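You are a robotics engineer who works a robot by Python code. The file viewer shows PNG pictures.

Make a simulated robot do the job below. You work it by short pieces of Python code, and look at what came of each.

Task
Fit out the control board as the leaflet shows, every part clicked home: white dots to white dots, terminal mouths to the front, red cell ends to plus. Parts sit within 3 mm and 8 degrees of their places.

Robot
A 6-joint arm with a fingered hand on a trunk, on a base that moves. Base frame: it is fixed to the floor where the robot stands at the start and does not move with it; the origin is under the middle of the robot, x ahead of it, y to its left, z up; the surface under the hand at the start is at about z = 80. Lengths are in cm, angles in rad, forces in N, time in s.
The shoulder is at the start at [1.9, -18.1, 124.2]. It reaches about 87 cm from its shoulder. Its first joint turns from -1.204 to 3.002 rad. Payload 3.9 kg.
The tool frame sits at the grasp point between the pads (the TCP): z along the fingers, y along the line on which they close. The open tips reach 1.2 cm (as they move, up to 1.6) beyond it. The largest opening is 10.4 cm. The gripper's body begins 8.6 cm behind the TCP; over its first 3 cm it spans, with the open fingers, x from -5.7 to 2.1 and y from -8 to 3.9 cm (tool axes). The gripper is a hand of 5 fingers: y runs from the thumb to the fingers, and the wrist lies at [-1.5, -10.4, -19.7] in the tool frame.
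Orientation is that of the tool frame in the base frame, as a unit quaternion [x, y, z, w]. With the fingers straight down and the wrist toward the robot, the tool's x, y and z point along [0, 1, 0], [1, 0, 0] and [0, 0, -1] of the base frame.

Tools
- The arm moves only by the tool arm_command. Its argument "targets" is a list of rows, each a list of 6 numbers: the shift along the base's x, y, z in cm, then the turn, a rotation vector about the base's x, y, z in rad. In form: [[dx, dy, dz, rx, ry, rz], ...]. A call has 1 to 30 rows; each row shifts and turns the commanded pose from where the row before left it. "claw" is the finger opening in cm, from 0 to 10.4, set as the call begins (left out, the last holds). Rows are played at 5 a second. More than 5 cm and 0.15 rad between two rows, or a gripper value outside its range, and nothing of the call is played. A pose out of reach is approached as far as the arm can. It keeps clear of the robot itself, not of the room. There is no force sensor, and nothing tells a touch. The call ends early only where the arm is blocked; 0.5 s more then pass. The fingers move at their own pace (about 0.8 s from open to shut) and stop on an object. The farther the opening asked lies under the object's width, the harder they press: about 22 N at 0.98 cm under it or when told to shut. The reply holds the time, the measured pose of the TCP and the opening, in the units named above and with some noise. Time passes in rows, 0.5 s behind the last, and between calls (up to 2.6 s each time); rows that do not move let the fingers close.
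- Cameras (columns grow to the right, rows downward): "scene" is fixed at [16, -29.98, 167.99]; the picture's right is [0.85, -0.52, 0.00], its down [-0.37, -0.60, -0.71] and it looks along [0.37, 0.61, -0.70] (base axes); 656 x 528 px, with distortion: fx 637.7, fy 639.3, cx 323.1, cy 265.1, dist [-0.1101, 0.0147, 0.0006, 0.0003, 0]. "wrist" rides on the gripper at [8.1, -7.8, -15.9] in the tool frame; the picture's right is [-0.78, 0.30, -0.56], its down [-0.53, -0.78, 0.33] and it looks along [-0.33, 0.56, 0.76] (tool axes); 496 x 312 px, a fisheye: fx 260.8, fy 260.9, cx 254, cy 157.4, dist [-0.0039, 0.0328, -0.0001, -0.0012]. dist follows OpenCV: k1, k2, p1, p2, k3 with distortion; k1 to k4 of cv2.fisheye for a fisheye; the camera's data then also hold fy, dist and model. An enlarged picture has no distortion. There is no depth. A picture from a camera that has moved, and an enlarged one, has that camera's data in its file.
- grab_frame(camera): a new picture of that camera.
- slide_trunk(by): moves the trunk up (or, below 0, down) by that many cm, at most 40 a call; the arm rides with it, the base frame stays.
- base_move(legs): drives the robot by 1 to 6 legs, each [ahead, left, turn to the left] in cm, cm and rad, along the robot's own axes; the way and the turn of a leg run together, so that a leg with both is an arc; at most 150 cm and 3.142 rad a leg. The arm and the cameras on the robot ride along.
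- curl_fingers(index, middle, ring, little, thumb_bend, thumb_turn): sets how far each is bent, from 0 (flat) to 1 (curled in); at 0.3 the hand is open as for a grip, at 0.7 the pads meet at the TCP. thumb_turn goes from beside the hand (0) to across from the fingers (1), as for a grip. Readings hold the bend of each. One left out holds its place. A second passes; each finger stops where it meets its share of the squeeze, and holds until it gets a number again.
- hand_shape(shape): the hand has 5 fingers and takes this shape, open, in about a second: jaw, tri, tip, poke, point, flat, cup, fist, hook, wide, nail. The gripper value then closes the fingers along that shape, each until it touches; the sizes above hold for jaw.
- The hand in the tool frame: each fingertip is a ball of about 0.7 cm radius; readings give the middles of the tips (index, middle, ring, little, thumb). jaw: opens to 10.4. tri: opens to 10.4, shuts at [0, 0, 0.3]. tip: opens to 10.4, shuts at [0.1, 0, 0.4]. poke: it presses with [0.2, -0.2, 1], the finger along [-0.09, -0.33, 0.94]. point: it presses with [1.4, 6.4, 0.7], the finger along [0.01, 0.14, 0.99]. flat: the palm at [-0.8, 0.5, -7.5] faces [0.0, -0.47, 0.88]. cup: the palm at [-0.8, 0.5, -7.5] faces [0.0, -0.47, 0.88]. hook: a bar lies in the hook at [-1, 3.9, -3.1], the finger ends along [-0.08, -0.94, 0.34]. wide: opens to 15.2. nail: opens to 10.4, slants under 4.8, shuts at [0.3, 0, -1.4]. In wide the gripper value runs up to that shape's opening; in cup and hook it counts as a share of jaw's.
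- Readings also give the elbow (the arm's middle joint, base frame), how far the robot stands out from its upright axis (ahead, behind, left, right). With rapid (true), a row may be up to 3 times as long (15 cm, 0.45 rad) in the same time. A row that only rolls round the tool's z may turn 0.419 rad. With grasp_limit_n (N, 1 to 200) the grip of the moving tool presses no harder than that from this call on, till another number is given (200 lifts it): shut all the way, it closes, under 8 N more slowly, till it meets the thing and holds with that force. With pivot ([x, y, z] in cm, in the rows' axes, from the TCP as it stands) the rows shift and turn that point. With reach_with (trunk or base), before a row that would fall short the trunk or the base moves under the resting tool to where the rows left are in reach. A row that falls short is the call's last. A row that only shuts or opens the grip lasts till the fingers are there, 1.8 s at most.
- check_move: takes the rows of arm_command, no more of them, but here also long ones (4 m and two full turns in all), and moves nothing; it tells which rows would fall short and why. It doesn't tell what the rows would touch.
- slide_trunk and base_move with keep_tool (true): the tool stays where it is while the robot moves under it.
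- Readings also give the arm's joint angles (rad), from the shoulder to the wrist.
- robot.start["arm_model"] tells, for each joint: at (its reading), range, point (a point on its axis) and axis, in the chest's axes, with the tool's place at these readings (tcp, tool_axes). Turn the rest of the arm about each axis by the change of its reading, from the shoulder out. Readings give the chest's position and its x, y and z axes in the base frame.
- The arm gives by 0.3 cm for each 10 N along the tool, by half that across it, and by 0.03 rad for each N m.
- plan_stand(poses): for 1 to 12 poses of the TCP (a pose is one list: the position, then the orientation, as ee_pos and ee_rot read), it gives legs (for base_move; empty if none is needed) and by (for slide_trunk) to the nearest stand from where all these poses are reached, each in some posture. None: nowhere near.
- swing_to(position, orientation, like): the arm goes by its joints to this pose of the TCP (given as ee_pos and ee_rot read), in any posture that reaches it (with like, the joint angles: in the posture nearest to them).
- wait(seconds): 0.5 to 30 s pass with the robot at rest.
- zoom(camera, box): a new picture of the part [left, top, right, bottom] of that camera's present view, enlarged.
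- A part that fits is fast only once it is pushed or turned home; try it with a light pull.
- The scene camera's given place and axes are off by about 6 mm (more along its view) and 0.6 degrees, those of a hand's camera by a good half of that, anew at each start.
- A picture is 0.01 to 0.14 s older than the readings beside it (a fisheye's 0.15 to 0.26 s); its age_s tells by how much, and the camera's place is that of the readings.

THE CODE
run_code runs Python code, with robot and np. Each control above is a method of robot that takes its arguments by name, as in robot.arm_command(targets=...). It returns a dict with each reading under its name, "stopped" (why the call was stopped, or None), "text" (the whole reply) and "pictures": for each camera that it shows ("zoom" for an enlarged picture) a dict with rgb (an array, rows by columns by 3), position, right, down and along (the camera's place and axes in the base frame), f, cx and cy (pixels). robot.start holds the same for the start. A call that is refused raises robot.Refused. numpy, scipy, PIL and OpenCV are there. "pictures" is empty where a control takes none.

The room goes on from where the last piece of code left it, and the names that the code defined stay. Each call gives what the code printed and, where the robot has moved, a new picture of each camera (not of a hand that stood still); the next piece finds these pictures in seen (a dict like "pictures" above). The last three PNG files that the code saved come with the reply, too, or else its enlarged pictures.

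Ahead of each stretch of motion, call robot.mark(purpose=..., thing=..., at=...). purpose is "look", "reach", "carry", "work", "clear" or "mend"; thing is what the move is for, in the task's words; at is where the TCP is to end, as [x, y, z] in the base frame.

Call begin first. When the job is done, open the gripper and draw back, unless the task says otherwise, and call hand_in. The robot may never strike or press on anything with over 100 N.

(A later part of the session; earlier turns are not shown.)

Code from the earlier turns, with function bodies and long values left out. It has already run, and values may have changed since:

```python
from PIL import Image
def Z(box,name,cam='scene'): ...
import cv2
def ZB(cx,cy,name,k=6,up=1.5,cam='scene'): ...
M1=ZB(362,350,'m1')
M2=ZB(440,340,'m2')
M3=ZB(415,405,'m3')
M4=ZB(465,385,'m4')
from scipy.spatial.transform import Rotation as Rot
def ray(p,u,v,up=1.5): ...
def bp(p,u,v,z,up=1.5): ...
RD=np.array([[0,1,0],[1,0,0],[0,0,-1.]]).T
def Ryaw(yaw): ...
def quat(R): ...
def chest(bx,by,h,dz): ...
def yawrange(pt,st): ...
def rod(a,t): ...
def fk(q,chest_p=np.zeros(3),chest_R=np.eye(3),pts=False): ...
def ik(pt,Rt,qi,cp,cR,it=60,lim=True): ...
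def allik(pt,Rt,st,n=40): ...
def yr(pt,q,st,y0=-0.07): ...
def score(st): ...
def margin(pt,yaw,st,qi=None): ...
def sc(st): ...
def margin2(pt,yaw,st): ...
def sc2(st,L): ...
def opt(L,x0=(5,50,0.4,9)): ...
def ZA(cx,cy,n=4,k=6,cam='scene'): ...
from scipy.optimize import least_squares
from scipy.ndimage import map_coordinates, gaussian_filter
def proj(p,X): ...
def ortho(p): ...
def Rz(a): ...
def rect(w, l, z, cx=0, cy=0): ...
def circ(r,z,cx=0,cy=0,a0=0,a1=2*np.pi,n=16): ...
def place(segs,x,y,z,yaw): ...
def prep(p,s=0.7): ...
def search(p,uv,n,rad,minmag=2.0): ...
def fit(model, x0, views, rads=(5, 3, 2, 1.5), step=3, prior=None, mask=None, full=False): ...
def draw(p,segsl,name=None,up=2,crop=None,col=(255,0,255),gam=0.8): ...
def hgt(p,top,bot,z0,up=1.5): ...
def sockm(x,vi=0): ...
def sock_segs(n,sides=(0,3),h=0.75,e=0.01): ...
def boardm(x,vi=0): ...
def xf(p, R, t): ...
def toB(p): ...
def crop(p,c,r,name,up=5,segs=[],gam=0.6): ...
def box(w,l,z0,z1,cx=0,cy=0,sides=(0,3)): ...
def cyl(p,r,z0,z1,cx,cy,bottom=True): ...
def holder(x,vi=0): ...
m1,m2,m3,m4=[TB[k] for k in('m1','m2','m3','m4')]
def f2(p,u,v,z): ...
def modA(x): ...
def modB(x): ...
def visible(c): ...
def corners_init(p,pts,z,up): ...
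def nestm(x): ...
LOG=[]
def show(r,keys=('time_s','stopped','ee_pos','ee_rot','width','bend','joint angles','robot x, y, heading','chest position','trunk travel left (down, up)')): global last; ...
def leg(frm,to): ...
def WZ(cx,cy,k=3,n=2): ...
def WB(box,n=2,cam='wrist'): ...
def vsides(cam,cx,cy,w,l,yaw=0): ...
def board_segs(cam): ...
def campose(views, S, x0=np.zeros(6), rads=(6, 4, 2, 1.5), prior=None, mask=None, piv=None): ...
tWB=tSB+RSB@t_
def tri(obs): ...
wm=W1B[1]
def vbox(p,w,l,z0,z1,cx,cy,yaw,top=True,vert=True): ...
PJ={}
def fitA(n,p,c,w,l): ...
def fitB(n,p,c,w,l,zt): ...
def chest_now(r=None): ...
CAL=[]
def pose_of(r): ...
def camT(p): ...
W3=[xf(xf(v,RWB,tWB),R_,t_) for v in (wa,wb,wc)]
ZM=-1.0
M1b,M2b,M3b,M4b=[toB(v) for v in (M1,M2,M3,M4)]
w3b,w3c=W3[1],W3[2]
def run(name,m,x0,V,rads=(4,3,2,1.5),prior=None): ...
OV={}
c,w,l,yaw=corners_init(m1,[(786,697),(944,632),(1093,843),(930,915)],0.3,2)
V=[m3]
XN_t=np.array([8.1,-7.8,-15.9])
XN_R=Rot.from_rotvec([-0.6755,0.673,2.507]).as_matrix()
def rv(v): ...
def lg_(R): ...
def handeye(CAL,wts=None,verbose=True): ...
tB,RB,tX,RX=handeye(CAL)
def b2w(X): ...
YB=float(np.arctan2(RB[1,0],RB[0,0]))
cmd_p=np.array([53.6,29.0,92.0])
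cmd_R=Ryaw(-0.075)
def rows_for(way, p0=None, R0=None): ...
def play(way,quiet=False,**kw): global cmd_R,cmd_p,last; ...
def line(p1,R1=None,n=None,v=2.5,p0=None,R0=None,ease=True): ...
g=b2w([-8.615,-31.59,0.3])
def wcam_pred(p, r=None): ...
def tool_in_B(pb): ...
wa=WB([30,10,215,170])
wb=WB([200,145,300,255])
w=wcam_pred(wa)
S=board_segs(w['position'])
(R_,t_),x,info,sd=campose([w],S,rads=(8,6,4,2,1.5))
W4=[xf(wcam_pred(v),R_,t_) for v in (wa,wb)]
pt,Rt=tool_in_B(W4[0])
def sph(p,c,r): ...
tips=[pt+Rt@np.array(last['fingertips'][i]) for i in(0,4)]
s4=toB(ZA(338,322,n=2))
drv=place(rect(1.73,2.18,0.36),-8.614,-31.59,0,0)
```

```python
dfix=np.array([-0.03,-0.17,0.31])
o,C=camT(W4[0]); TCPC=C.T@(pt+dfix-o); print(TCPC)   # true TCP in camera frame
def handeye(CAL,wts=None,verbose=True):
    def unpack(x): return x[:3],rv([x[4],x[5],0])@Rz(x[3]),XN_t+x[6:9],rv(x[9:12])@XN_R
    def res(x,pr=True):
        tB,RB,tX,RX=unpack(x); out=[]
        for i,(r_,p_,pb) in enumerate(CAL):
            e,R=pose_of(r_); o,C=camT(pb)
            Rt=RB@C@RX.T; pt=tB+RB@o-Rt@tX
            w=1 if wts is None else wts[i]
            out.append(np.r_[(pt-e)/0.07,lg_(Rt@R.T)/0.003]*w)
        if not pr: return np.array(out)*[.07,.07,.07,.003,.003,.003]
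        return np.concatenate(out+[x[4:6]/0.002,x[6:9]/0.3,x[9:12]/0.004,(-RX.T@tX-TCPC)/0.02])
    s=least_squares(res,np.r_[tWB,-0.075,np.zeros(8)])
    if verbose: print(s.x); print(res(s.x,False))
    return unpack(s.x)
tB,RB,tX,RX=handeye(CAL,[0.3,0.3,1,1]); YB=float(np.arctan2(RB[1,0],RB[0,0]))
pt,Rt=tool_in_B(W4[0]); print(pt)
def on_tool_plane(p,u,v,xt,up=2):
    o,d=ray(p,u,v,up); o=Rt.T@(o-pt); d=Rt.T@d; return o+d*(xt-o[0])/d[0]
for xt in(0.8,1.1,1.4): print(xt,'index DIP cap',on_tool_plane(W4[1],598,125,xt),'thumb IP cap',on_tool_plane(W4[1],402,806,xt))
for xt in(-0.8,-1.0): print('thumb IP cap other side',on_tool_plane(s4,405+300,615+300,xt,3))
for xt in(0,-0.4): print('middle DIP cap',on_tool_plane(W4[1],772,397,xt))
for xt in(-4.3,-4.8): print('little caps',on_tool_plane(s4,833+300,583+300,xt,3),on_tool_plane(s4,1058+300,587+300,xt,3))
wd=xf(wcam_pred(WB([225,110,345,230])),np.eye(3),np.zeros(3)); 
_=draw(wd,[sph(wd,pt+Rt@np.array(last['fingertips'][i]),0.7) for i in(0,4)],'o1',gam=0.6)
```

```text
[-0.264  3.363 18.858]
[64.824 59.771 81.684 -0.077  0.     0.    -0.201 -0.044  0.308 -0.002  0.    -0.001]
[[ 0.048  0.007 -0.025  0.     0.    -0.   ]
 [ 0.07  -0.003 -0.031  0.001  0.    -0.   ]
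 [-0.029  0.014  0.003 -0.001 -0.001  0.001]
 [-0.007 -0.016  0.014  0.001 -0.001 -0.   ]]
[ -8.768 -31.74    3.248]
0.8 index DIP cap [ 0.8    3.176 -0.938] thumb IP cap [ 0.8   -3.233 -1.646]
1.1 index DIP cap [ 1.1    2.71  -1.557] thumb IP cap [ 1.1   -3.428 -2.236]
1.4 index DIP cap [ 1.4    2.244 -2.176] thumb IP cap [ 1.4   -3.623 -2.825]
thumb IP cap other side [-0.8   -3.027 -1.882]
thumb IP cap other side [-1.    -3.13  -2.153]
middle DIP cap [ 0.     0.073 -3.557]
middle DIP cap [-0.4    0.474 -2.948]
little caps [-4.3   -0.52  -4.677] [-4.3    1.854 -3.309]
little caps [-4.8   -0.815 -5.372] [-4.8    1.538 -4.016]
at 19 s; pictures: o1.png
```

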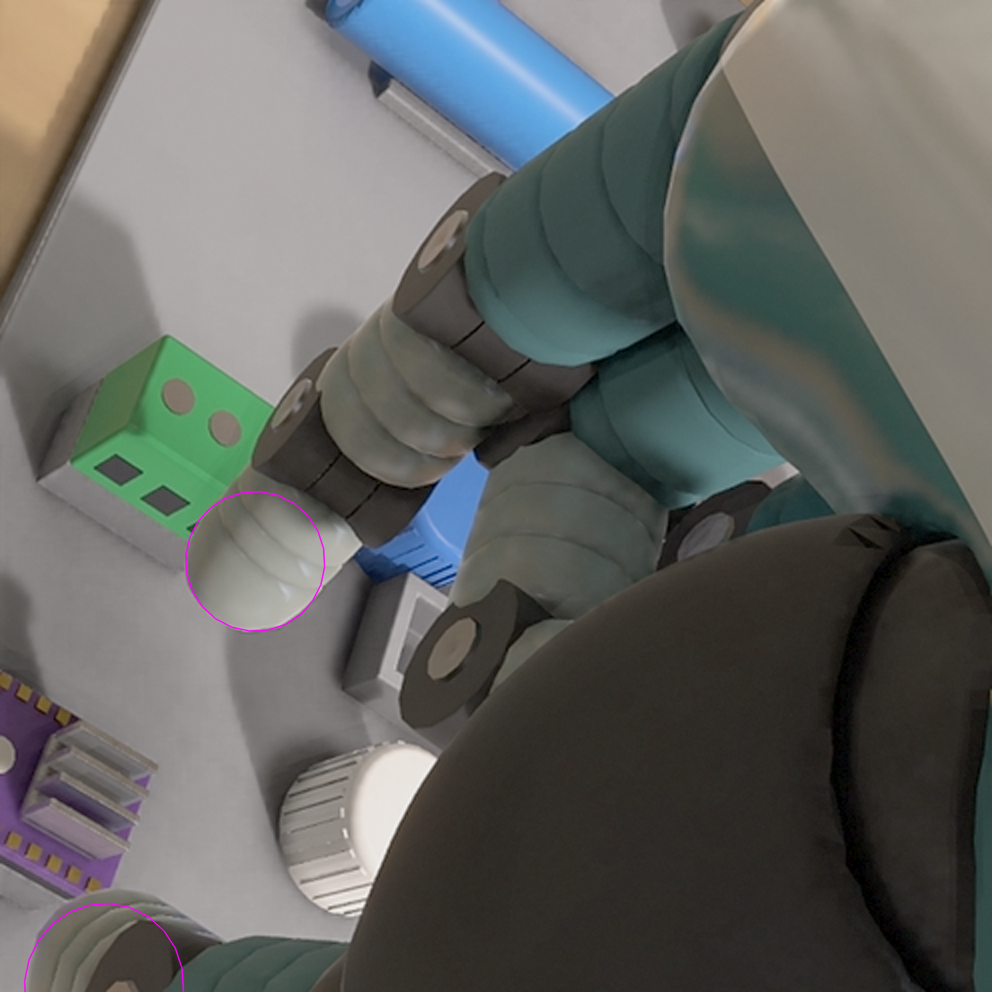

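```python
def rel(dB): return cmd_p+RB@np.array(dB,float)
goal=np.array([-8.615,-31.59,0.67])
robot.mark(purpose='reach',thing='driver',at=b2w(goal).round(1).tolist())
r=play(line(rel(goal-pt),n=4),claw=2.5)
def locate(box=[30,10,215,170],extra=[],verbose=True,add=True):
    wa=WB(box); w=wcam_pred(wa); S=board_segs(w['position'])
    (R_,t_),x,info,sd=campose([w],S,rads=(6,4,2,1.5))
    out=[xf(wcam_pred(v),R_,t_) for v in [wa]+[WB(b) for b in extra]]
    if add: CAL.append((LOG[-1],wa,out[0]))
    pt,Rt=tool_in_B(out[0])
    if verbose: print('fit',x,info,'| tool in B',pt,'by reading',RB.T@(np.array(last['ee_pos'])-tB))
    return pt,Rt,out
BOXP=[215,165,285,240]
pt,Rt,W5=locate(extra=[BOXP])
tips=[pt+Rt@np.array(last['fingertips'][i]) for i in(0,4)]; print(tips)
s4=toB(ZA(338,330,n=2))
_=draw(W5[1],[drv]+[sph(W5[1],c,0.7) for c in tips],'o1'); _=draw(s4,[drv]+[sph(s4,c,0.7) for c in tips],'o2',up=3,crop=(100,100,520,430))
```

```text
t 19.9 rows 4 ee [53.89 28.97 82.44] ee-cmd [-0.008  0.073  0.019] [ 0.002  0.004 -0.002] w 2.27 tips [-0.01, 1.89, 0.42] [-0.07, -2.04, 0.28] chest z 133.71
fit [-0.064  0.053  0.022 -0.     0.002 -0.   ] (1109, 0.11, 1.0) | tool in B [ -8.478 -31.601   0.728] by reading [ -8.545 -31.547   0.765]
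[array([ -6.588, -31.61 ,   0.304]), array([-10.518, -31.672,   0.452])]
at 20 s; pictures: scene, wrist, o1.png, o2.png
```

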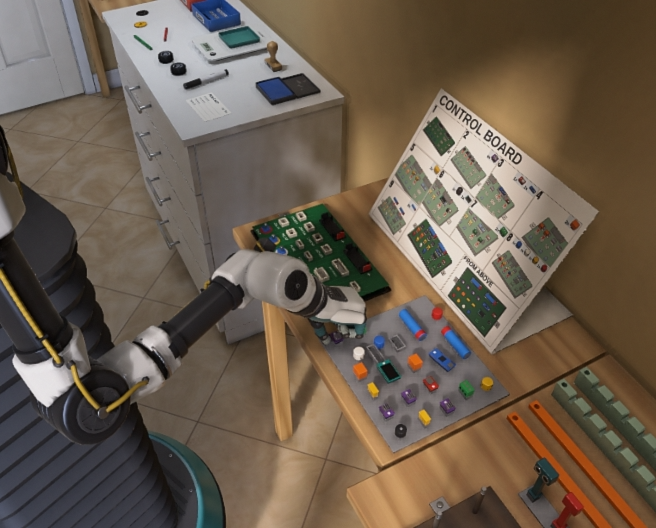

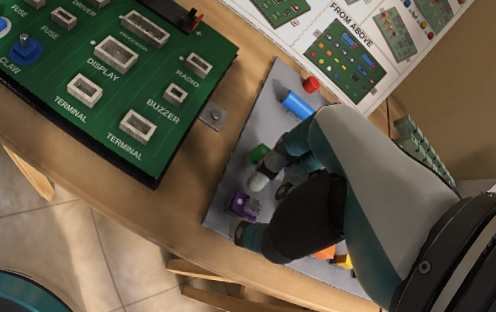

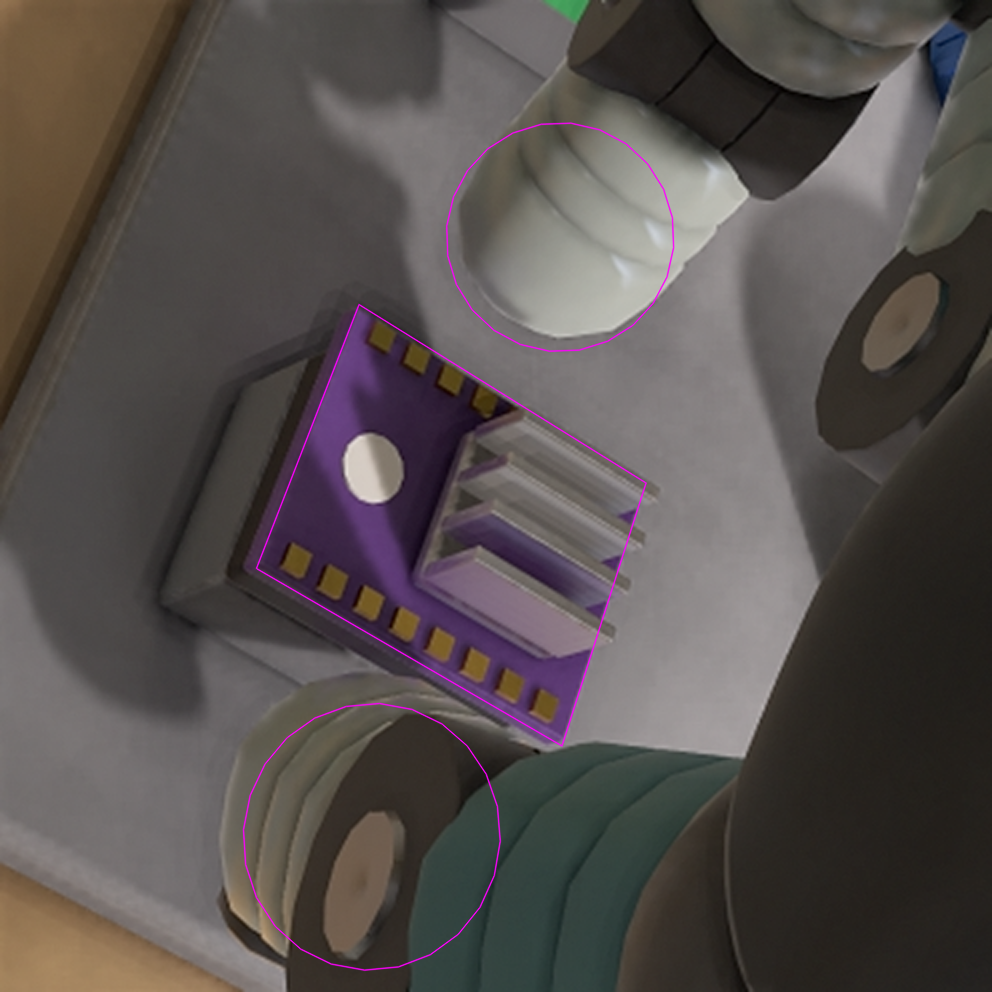

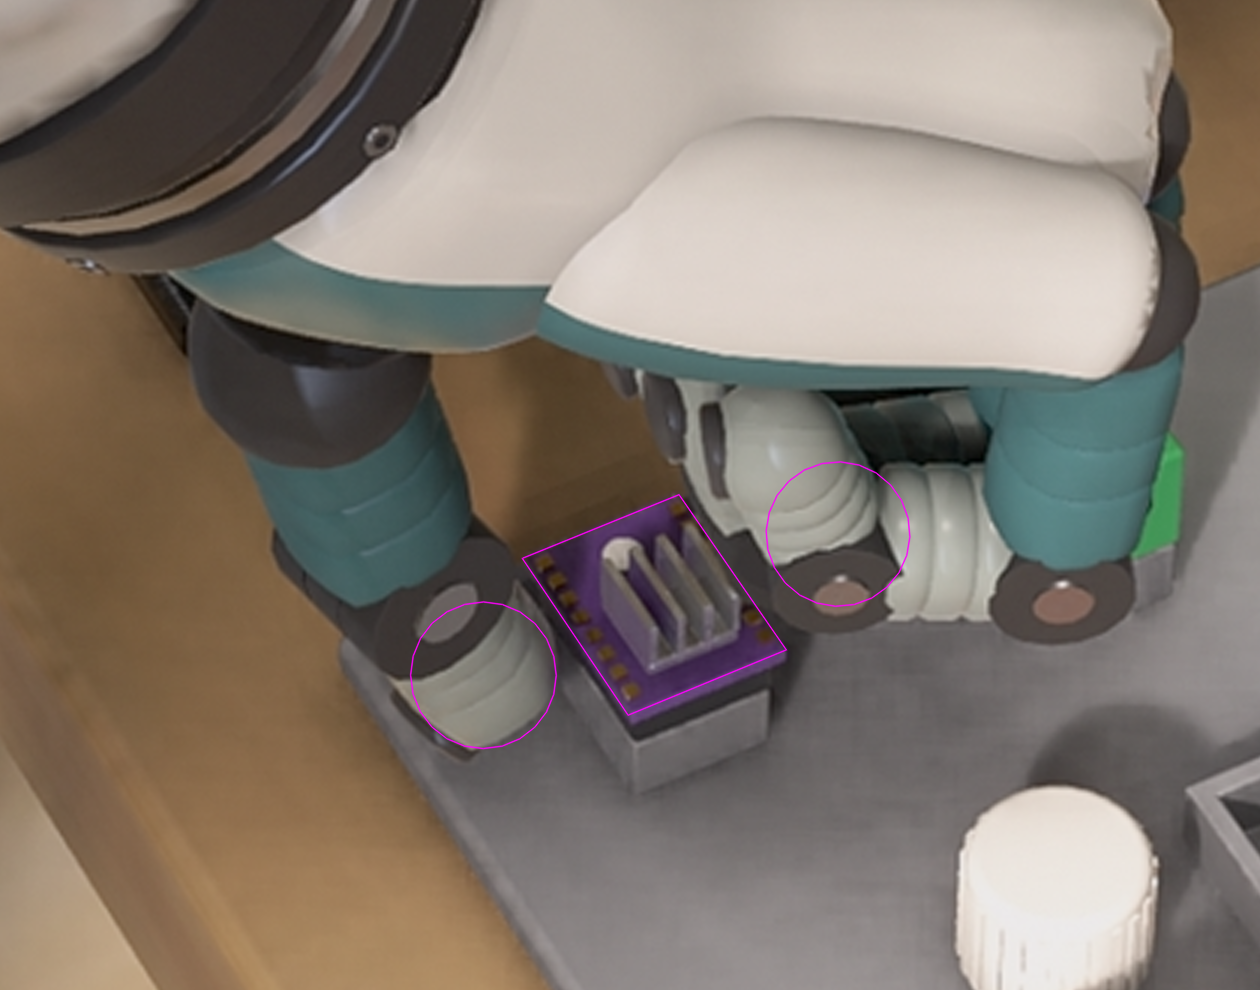

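```python
def sbox(cam,w,l,z0,z1,cx=0,cy=0,inner=True,top=True,vert=False):
    # visible edges of a box in its own frame; cam in that frame
    sd=vsides(np.array(cam)-[0,0,z1],cx,cy,w,l); t=rect(w,l,z1,cx,cy); b=rect(w,l,z0,cx,cy)
    S=[b[i] for i in sd]
    if top: S+=[t[i] for i in range(4) if inner or i not in sd]
    if vert:
        cs=[i for s in sd for i in(s,(s+1)%4)]
        S+=[np.array([b[i][0],t[i][0]]) for i in set(cs) if inner or cs.count(i)==1]
    return S
V=[W5[1],s4,m1,w3b]
def m(x,vi):
    cx,cy,yaw,w,l,zt,th,dy,dr,hw,hl,zb,px,pp=x; cam=V[vi]['position']-[cx,cy,0]
    S=sbox(cam,w,l,zt-th,zt,inner=False)+circ(dr,zt+0.02,0,dy,n=8)+sbox(cam,hw,hl,zb,zt-th,top=False)
    for k in range(8): S+=rect(0.14,0.14,zt+0.01,-px,(k-3.5)*pp)
    return place(S,cx,cy,0,yaw)
x,info=fit(m,[-8.614,-31.59,0,1.7,2.2,0.40,0.14,0.675,0.2,1.5,2.0,-0.25,0.7,0.254],V,rads=(4,3,2)); print(x,info)
_=draw(V[0],[m(x,0)],'o1',up=2.5,crop=(50,100,400,420));_=draw(V[1],[m(x,1)],'o2',up=6,crop=(250,240,400,380))
xdA=x
```

```text
[ -8.612 -31.583   0.002   1.645   2.142   0.395   0.252   0.655   0.21    1.474   1.972  -0.286   0.718   0.254] (814, 0.23, 0.84)
at 20 s; pictures: o1.png, o2.png
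```

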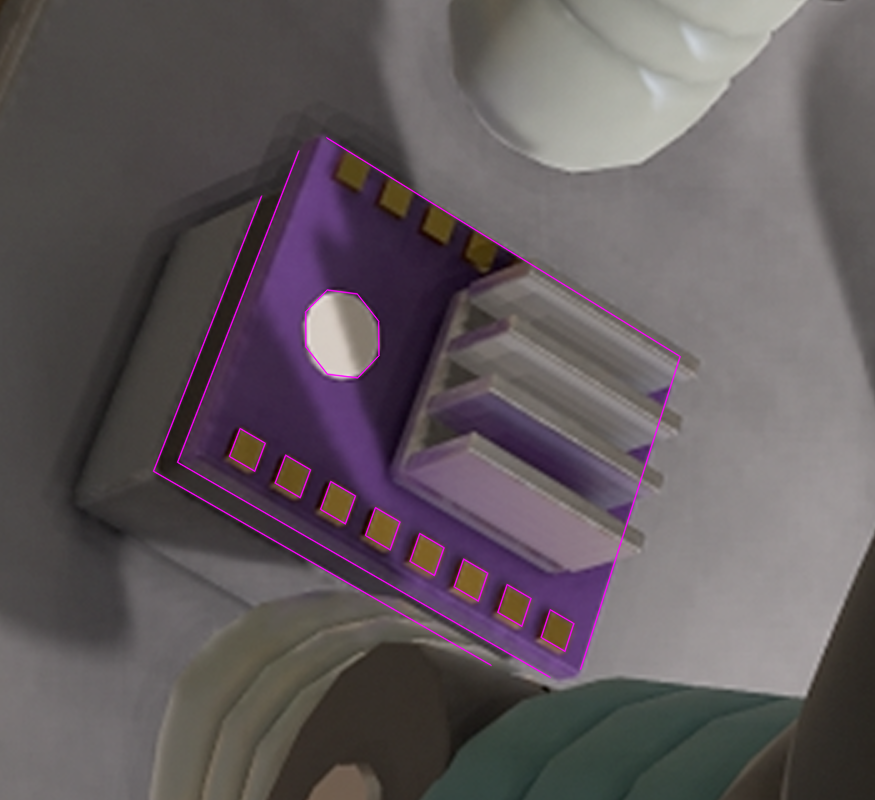

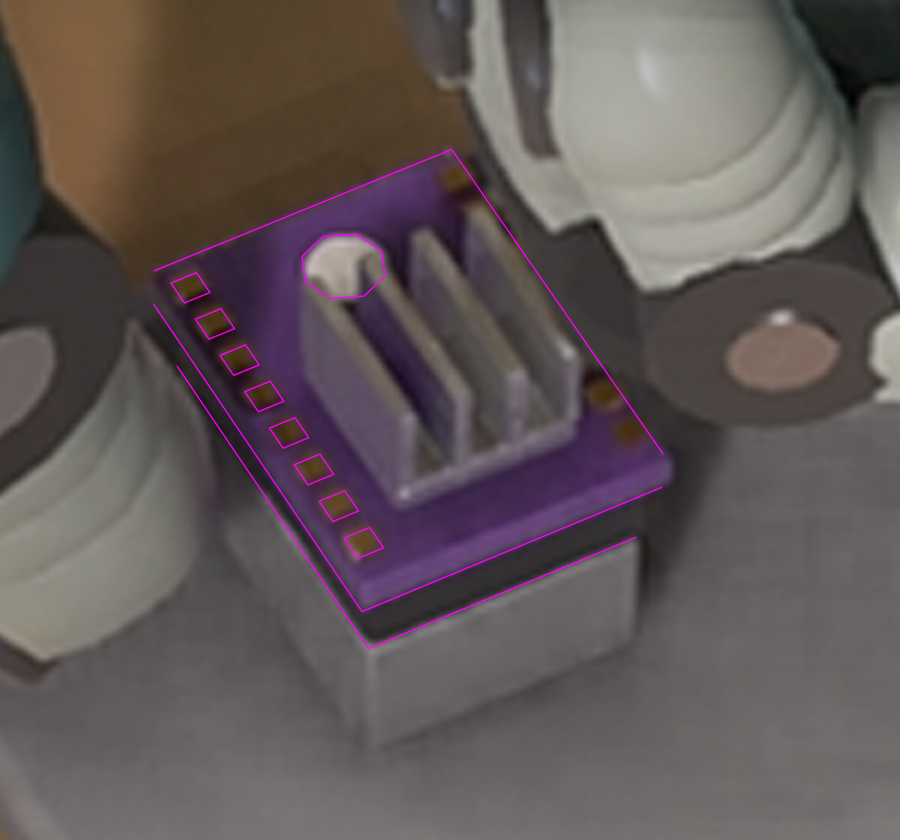

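```python
def plate_model(w,l,zt,dy,npad,px,hw,hl,extra=None,dr=0.2):
    def f(cam):
        S=sbox(cam,w,l,zt-0.16,zt,inner=False)+circ(dr,zt+0.04,0,dy,n=10)+sbox(cam,hw,hl,0,zt-0.16,top=False)
        for k in range(npad):
            for s in(-1,1): S+=rect(0.14,0.14,zt+0.03,s*px,(k-(npad-1)/2)*0.254)
        if extra: S+=extra(cam)
        return np.array(S)
    return f
MODEL={'drv':plate_model(1.7,2.2,0.66,0.655,8,0.718,1.5,2.0)}
def fitpose(mod,V,p0,R0,rads=(6,4,2,1.5),sig=(0.5,0.5,0.5,0.15,0.15,0.15),verbose=True,mask=None):
    p0=np.array(p0,float); SS=[mod(R0.T@(v['position']-p0)) for v in V]
    def m(x,vi): return SS[vi]@(rv(x[3:])@R0).T+p0+x[:3]
    x,info,sd=fit(m,np.zeros(6),V,rads=rads,prior=lambda x:x/np.array(sig)*0.5,full=True,mask=mask)
    p,R=p0+x[:3],rv(x[3:])@R0
    if verbose: print('part',p,'rot',lg_(R),'moved',x,info,'sd',sd)
    return p,R,[m(x,i) for i in range(len(V))]
SC=toB(robot.start['pictures']['scene'])
def szoom(X,n=2):
    uv=proj(SC,np.array(X,float))[0]; a=(uv-[SC['cx'],SC['cy']])/SC['f']; r2=a@a
    uv=a*(1-0.1101*r2+0.0147*r2*r2)*SC['f']+[SC['cx'],SC['cy']]
    return toB(ZA(uv[0],uv[1],n=n))
def pair(V,SS,c,name='o1',rad=(2.6,2.6),size=640,gam=0.7):
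    ims=[]
    for v,S,r in zip(V,SS,rad):
        uv=proj(v,np.array(c,float))[0]; pr=r*v['f']/((np.array(c)-v['position'])@v['along']); up=size/(2*pr)
        A=np.array([[up,0,size/2-uv[0]*up],[0,up,size/2-uv[1]*up]])
        im=cv2.warpAffine(((np.clip(v['rgb'],0,255)/255)**gam*255).astype(np.uint8),A,(size,size),flags=cv2.INTER_CUBIC)
        for Sx,col in zip(S,[(255,0,255),(0,255,255),(255,255,0)]):
            Sx=np.array(Sx)
            if len(Sx)==0: continue
            a=proj(v,Sx[:,0])*up+A[:,2]; b=proj(v,Sx[:,1])*up+A[:,2]
            for u_,v_ in zip(a,b): cv2.line(im,tuple(np.round(u_*16).astype(int).tolist()),tuple(np.round(v_*16).astype(int).tolist()),col,1,cv2.LINE_AA,4)
        ims.append(im)
    Image.fromarray(np.hstack(ims)).save(name+'.png')
pP=np.array([-8.612,-31.583,-0.29]); RP=np.eye(3)
pP,RP,SS=fitpose(MODEL['drv'],[W5[1],s4],pP,RP,rads=(3,2))
r=play([(cmd_p,cmd_R)],claw=0)
pt,Rt,W6=locate(extra=[BOXP]); s6=szoom(pP)
pP,RP,SS=fitpose(MODEL['drv'],[W6[1],s6],pP,RP)
print('in tool',Rt.T@(pP-pt))
pair([W6[1],s6],[[SS[0]],[SS[1]]],pP+[0,0,.5])
```

```text
part [ -8.617 -31.595  -0.285] rot [-0.012  0.003 -0.001] moved [-0.005 -0.012  0.005 -0.012  0.003 -0.001] (577, 0.44, 0.68) sd [0.003 0.003 0.004 0.003 0.002 0.001]
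t 21.3 rows 1 ee [53.84 28.99 82.69] ee-cmd [-0.058  0.093  0.269] [-0.    -0.003 -0.002] w 0.98 tips [0.19, 0.7, 0.22] [-0.04, -0.87, 0.17] chest z 133.8
fit [-0.023 -0.035  0.018 -0.002 -0.002 -0.   ] (1128, 0.1, 1.0) | tool in B [ -8.564 -31.499   0.975] by reading [ -8.596 -31.531   1.015]
part [ -8.606 -31.626  -0.291] rot [-0.005 -0.033 -0.01 ] moved [ 0.012 -0.031 -0.006  0.007 -0.035 -0.008] (332, 0.52, 0.61) sd [0.004 0.004 0.007 0.004 0.005 0.002]
in tool [-0.129 -0.043  1.265]
at 21 s; pictures: scene, wrist, o1.png
```

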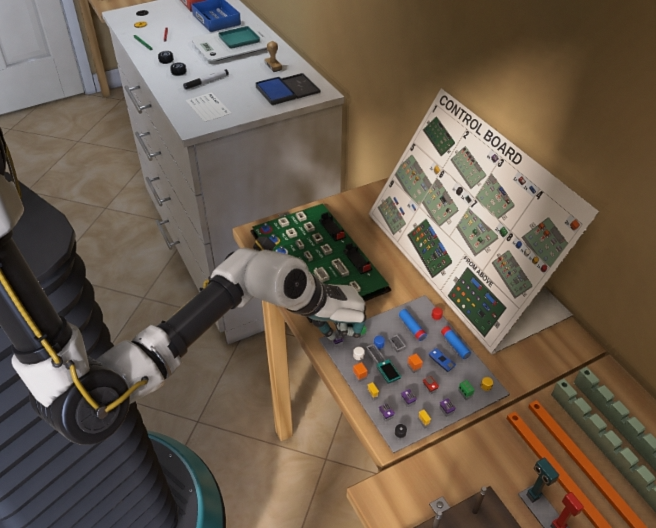

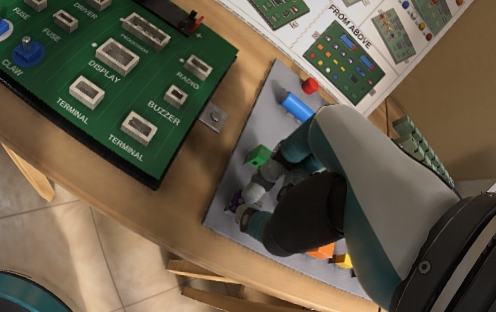

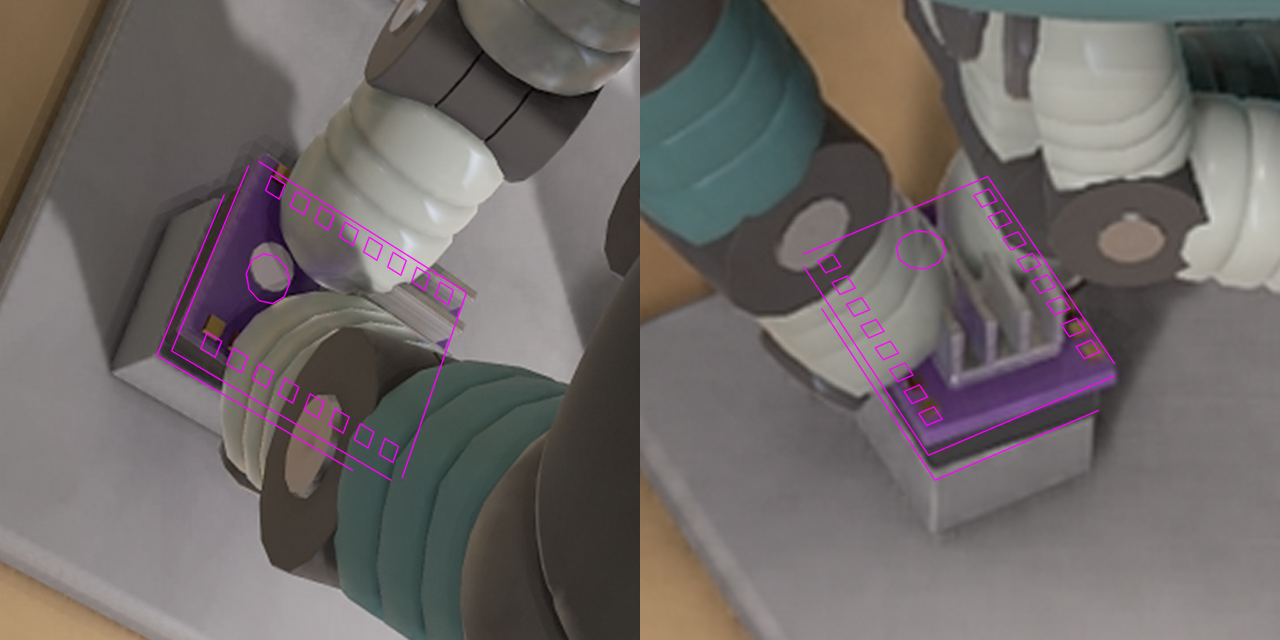

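```python
print(last['bend'],last['fingertips'])
robot.mark(purpose='mend',thing='driver',at=b2w([-8.6,-31.6,0.36]).round(1).tolist())
p0=cmd_p.copy(); p1=rel([-0.07,0.0,-0.37])
r=play([(p0+[0,0,0.2],cmd_R),(p0+[0,0,0.2],cmd_R),(p0+[0,0,0.2],cmd_R),(p0*0.5+p1*0.5,cmd_R),(p1,cmd_R)],claw=2.6)
pt,Rt,W6=locate(extra=[BOXP]); s6=szoom(pP)
pP,RP,SS=fitpose(MODEL['drv'],[W6[1],s6],[-8.612,-31.583,-0.29],np.eye(3))
print('in tool',Rt.T@(pP-pt),last['bend'])
tips=[pt+Rt@np.array(last['fingertips'][i]) for i in(0,4)]; print(tips)
pair([W6[1],s6],[[SS[i],np.r_[sph(v,tips[0],0.7),sph(v,tips[1],0.8)]] for i,v in enumerate([W6[1],s6])],pP+[0,0,.5],rad=(3,3))
```

```text
[0.71, 0.97, 0.99, 1.0, 0.66, 1.0] [[0.19, 0.7, 0.22], [-0.87, -0.33, -5.28], [-2.56, -0.74, -6.1], [-3.63, -0.73, -6.73], [-0.04, -0.87, 0.17]]
t 22.8 rows 5 ee [53.85 28.85 81.96] ee-cmd [ 0.022 -0.052 -0.091] [ 0.     0.003 -0.003] w 2.77 tips [-0.01, 2.16, 0.46] [0.05, -2.1, 0.34] chest z 133.75
fit [-0.031  0.145 -0.136 -0.003  0.    -0.002] (980, 0.11, 0.92) | tool in B [ -8.5   -31.826   0.358] by reading [ -8.575 -31.67    0.285]
part [ -8.553 -31.595  -0.278] rot [-0.014 -0.111  0.003] moved [ 0.059 -0.012  0.012 -0.014 -0.111  0.003] (396, 0.4, 0.68) sd [0.003 0.004 0.005 0.006 0.003 0.003]
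in tool [ 0.23  -0.051  0.637] [0.59, 0.93, 0.95, 0.96, 0.6, 1.0]
[array([ -6.341, -31.833,  -0.108]), array([-10.601, -31.778,   0.024])]
at 23 s; pictures: scene, wrist, o1.png
```

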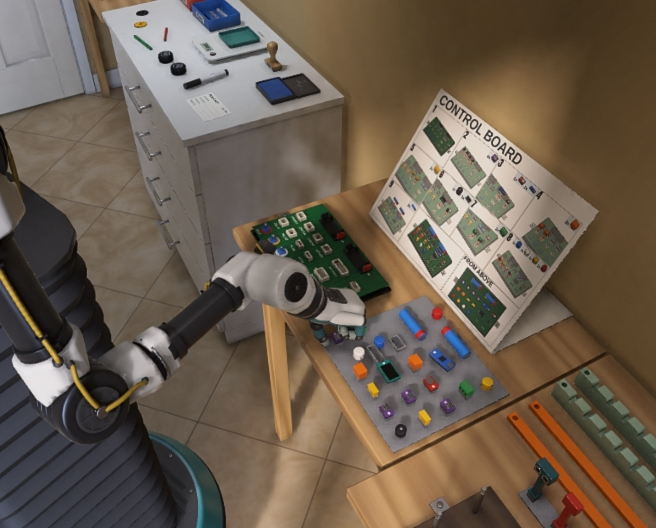

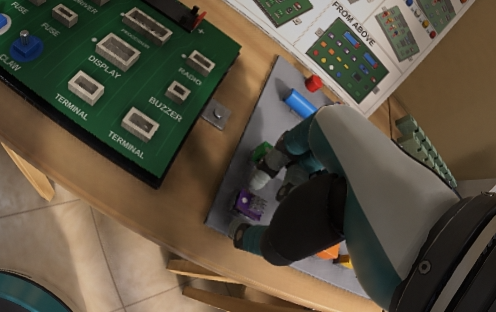

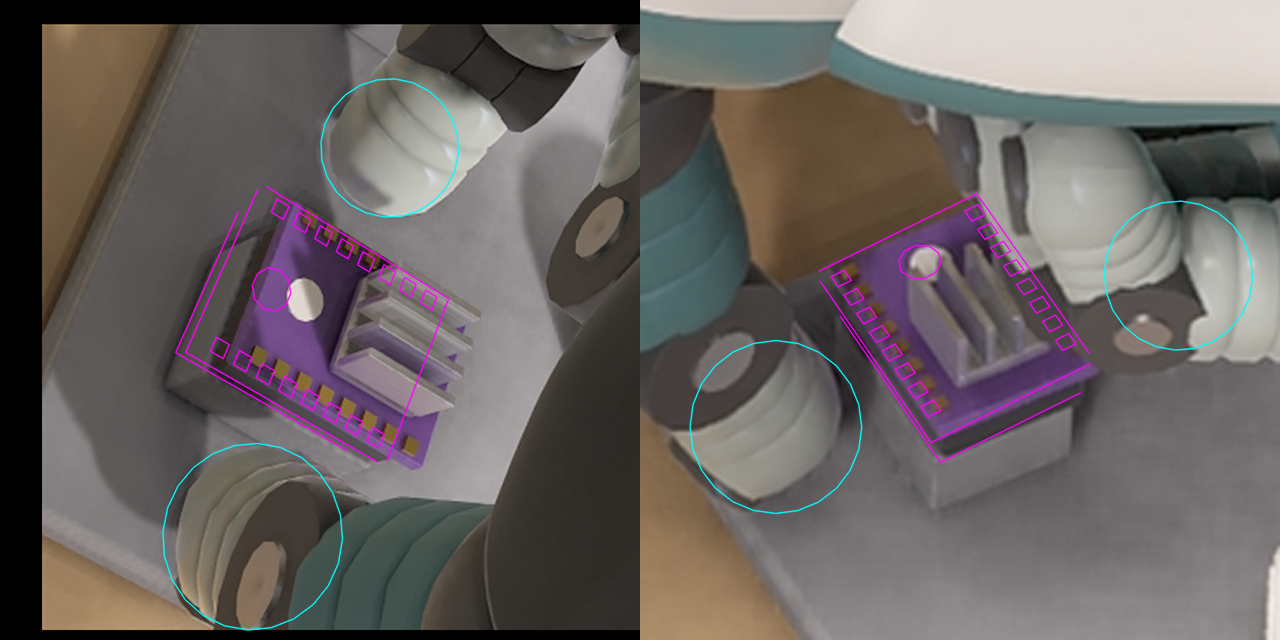

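```python
CAL.pop()
pt,Rt,W6=locate(extra=[BOXP],add=False); s6=szoom(pP)
print(W6[0]['age_s'],seen['wrist']['position'],robot.grab_frame(camera='wrist')['pictures']['wrist']['position'])
_=draw(W6[0],[board_segs(W6[0]['position'])],'o2')
nest=lambda v: np.array(vbox(v,1.47,1.97,-1.05,-0.29,-8.612,-31.583,0))
tips=[pt+Rt@np.array(last['fingertips'][i]) for i in(0,4)]
pair([W6[1],s6],[[nest(v),np.r_[sph(v,tips[0],0.7),sph(v,tips[1],0.8)]] for i,v in enumerate([W6[1],s6])],pP+[0,0,.5],rad=(2.6,2.6))
```

```text
fit [-0.032  0.144 -0.135 -0.003  0.    -0.002] (983, 0.11, 0.92) | tool in B [ -8.498 -31.826   0.356] by reading [ -8.575 -31.67    0.285]
0.224 [46.81 37.65 97.85] [46.81 37.65 97.85]
at 23 s; pictures: o2.png, o1.png
```

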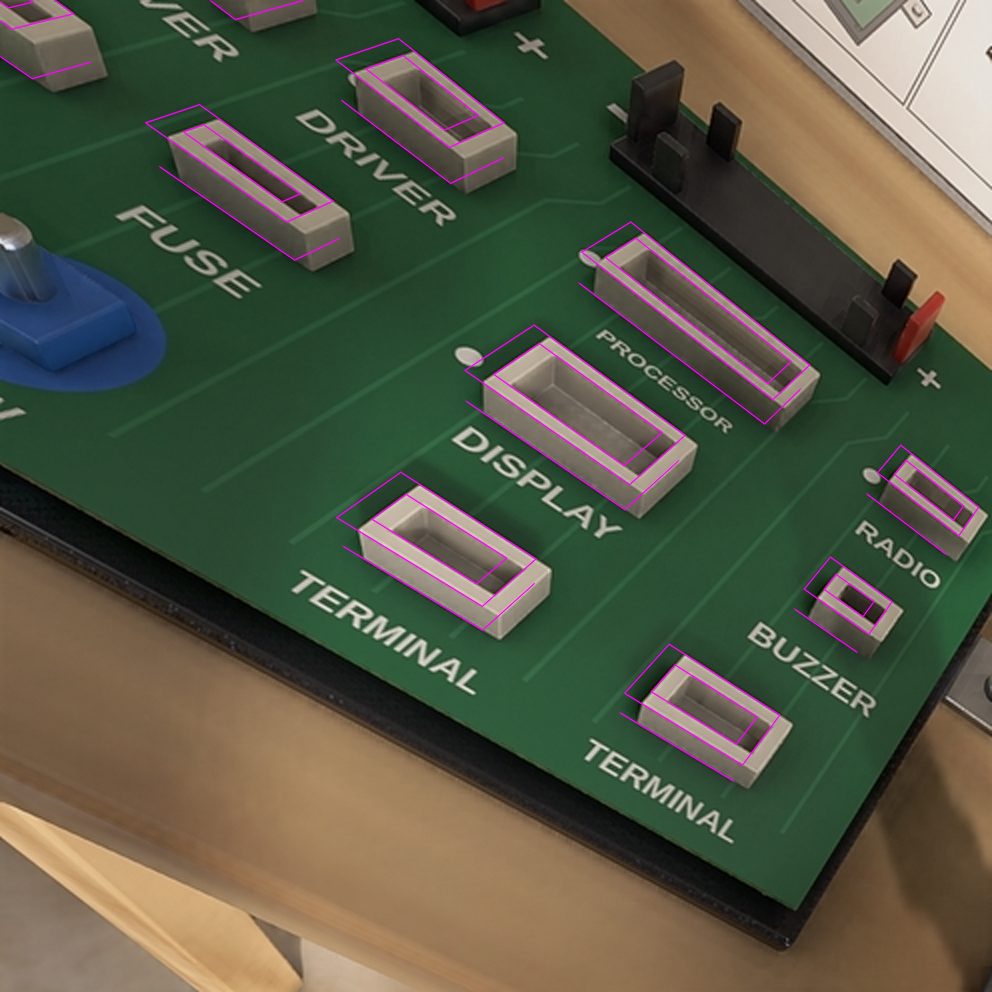

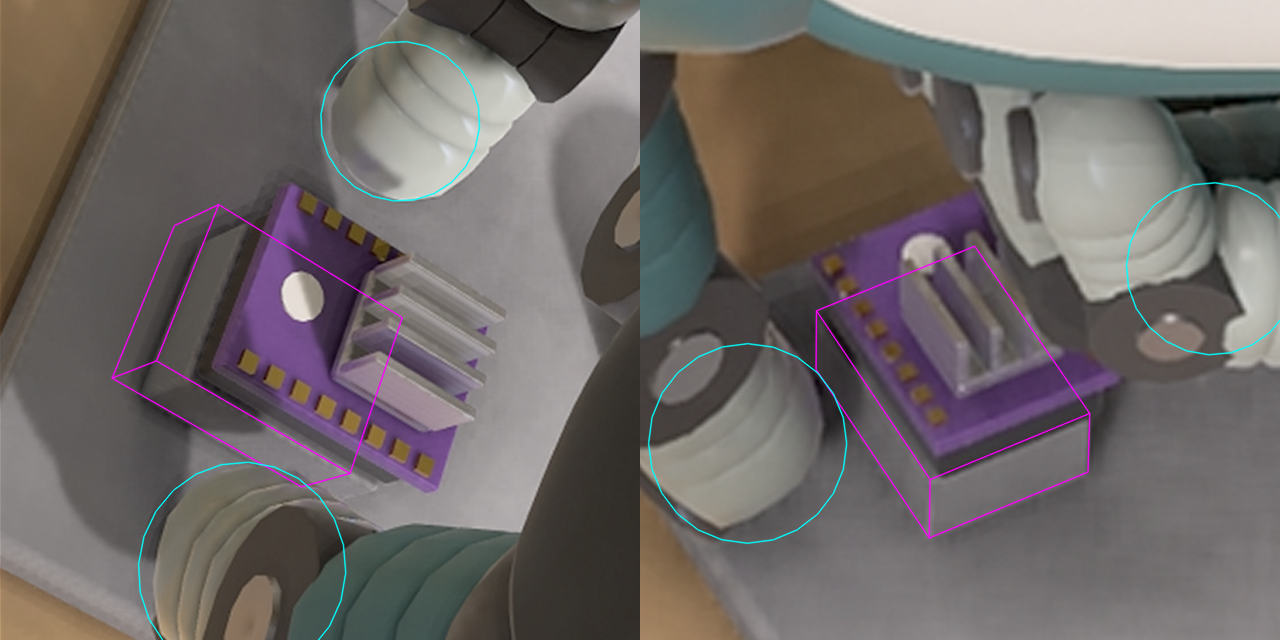

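```python
def edge_score(p,S,rad=1.0):
    a=proj(p,S[:,0]); b=proj(p,S[:,1]); Ln=np.linalg.norm(b-a,axis=1); UV=[];N=[]
    for t in(0.2,0.4,0.6,0.8):
        UV.append(proj(p,S[:,0]*(1-t)+S[:,1]*t)); tg=(b-a)/Ln[:,None]; N.append(np.c_[tg[:,1],-tg[:,0]])
    UV=np.concatenate(UV);N=np.concatenate(N); G=prep(p); H,W=G[0].shape
    ok=(UV[:,0]>3)&(UV[:,0]<W-4)&(UV[:,1]>3)&(UV[:,1]<H-4); UV=UV[ok];N=N[ok]
    f=lambda xy: np.stack([map_coordinates(g,[xy[:,1],xy[:,0]],order=1,mode='nearest') for g in G],-1)
    return np.mean(np.sqrt(np.linalg.norm(f(UV+N*rad)-f(UV-N*rad),axis=1)))
def coarse(views,SS,rng_=0.4,step=0.08,axes=None):
    v=views[0]; ax=[v['right'],v['down']] if axes is None else axes
    best=(-1,None); g=np.arange(-rng_,rng_+1e-6,step)
    for a in g:
        for b in g:
            d=ax[0]*a+ax[1]*b; s=sum(edge_score(p,S+d,1.5) for p,S in zip(views,SS))
            if s>best[0]: best=(s,d)
    return best[1]
def locate(box=[30,10,215,170],extra=[],verbose=True,add=False,segs=None):
    wa=WB(box); w=wcam_pred(wa); S=board_segs(w['position']) if segs is None else segs(w)
    d=coarse([w],[S])
    e,R=pose_of(last); piv=RB.T@(e-tB)
    (R_,t_),x,info,sd=campose([w],S,np.r_[d,0,0,0],rads=(4,3,2,1.5),piv=piv,prior=lambda x:x/np.array([.3,.3,.3,.004,.004,.004])*0.5)
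    out=[xf(wcam_pred(v),R_,t_) for v in [wa]+[WB(b) for b in extra]]
    if add: CAL.append((LOG[-1],wa,out[0]))
    pt,Rt=tool_in_B(out[0])
    if verbose: print('fit',x,info,'| tool in B',pt,'by reading',piv)
    return pt,Rt,out
pt,Rt,W6=locate(extra=[BOXP])
pP,RP,SS=fitpose(MODEL['drv'],[W6[1],s6],[-8.612,-31.583,-0.29],np.eye(3),rads=(10,6,4,2,1.5))
tips=[pt+Rt@np.array(last['fingertips'][i]) for i in(0,4)]
pair([W6[1],s6],[[SS[i],np.r_[sph(v,tips[0],0.7),sph(v,tips[1],0.8)],nest(v)] for i,v in enumerate([W6[1],s6])],pP+[0,0,.5],rad=(2.6,2.6))
```

```text
fit [-0.073 -0.143 -0.071 -0.002  0.001 -0.001] (1109, 0.11, 1.0) | tool in B [ -8.502 -31.527   0.356] by reading [ -8.575 -31.67    0.285]
part [ -8.561 -31.619  -0.292] rot [0.016 0.024 0.002] moved [ 0.051 -0.036 -0.002  0.016  0.024  0.002] (512, 0.39, 0.77) sd [0.002 0.002 0.003 0.002 0.002 0.002]
at 23 s; pictures: o1.png
```

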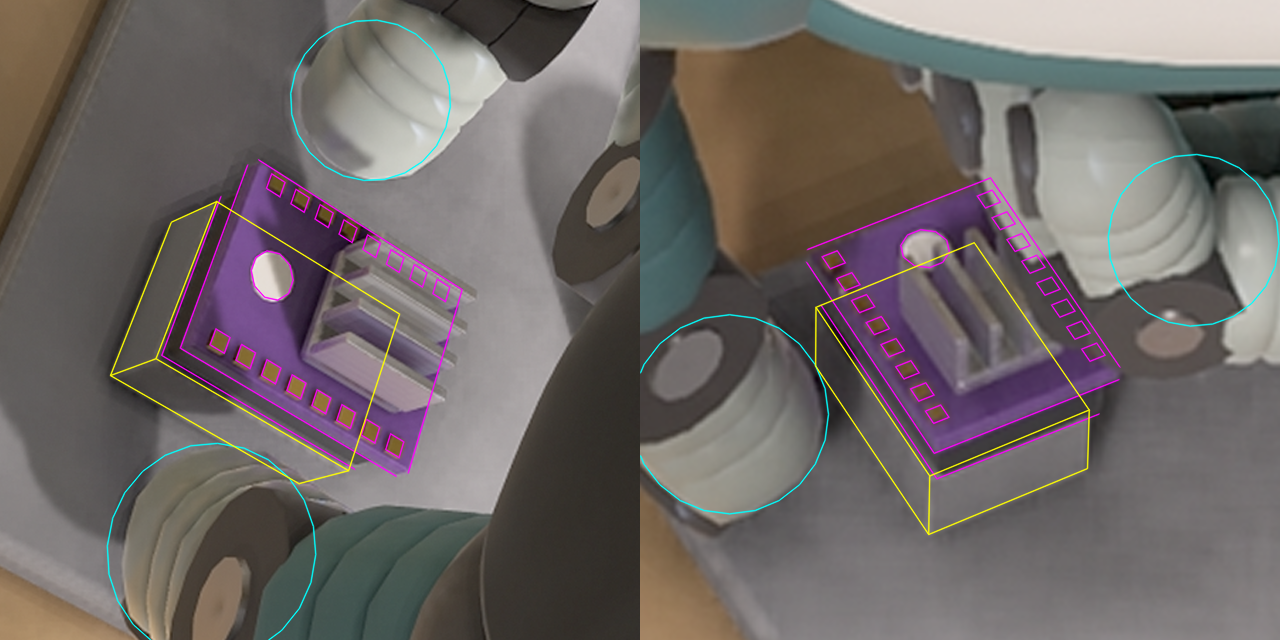

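```python
robot.mark(purpose='reach',thing='driver',at=b2w([-8.6,-31.6,0.36]).round(1).tolist())
r=play([(cmd_p,cmd_R)],claw=0,grasp_limit_n=10); print(r['bend'])
def inspect(mod,pP,RP,ref=None,extra=None,rads=(10,6,4,2,1.5),box=[30,10,215,170],segs=None,rad=2.6,bp_=None,name='o1',add=False,cz=0.5):
    global pt,Rt,VV,WW
    pt,Rt,WW=locate(box=box,extra=[bp_ or BOXP],segs=segs,add=add)
    if ref is not None: pP=pt+Rt@ref[0]; RP=Rt@ref[1]
    VV=[WW[1],szoom(pP)]
    pP,RP,SS=fitpose(mod,VV,pP,RP,rads=rads)
    print('in tool',Rt.T@(pP-pt),lg_(RD@Rt.T@RP))
    pair(VV,[[SS[i]]+([extra(v)] if extra else []) for i,v in enumerate(VV)],pP+[0,0,cz],rad=(rad,rad),name=name)
    return pP,RP
pP,RP=inspect(MODEL['drv'],pP,np.eye(3))
```

```text
t 23.9 rows 1 ee [53.83 28.84 81.98] ee-cmd [ 0.002 -0.062 -0.071] [ 0.     0.003 -0.003] w 1.31 tips [0.14, 1.32, 0.31] [0.03, -1.1, 0.34] chest z 133.75
[0.66, 0.95, 0.97, 0.98, 0.66, 1.0]
fit [-0.012 -0.094  0.025 -0.002  0.001 -0.001] (1098, 0.11, 1.0) | tool in B [ -8.583 -31.587   0.28 ] by reading [ -8.594 -31.682   0.305]
part [ -8.567 -31.65   -0.219] rot [-0.072  0.    -0.001] moved [-0.006 -0.031  0.073 -0.072  0.    -0.001] (343, 0.45, 0.71) sd [0.004 0.004 0.005 0.004 0.004 0.002]
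in tool [-0.064  0.016  0.499] [-0.074 -0.002 -0.001]
at 24 s; pictures: scene, wrist, o1.png
```

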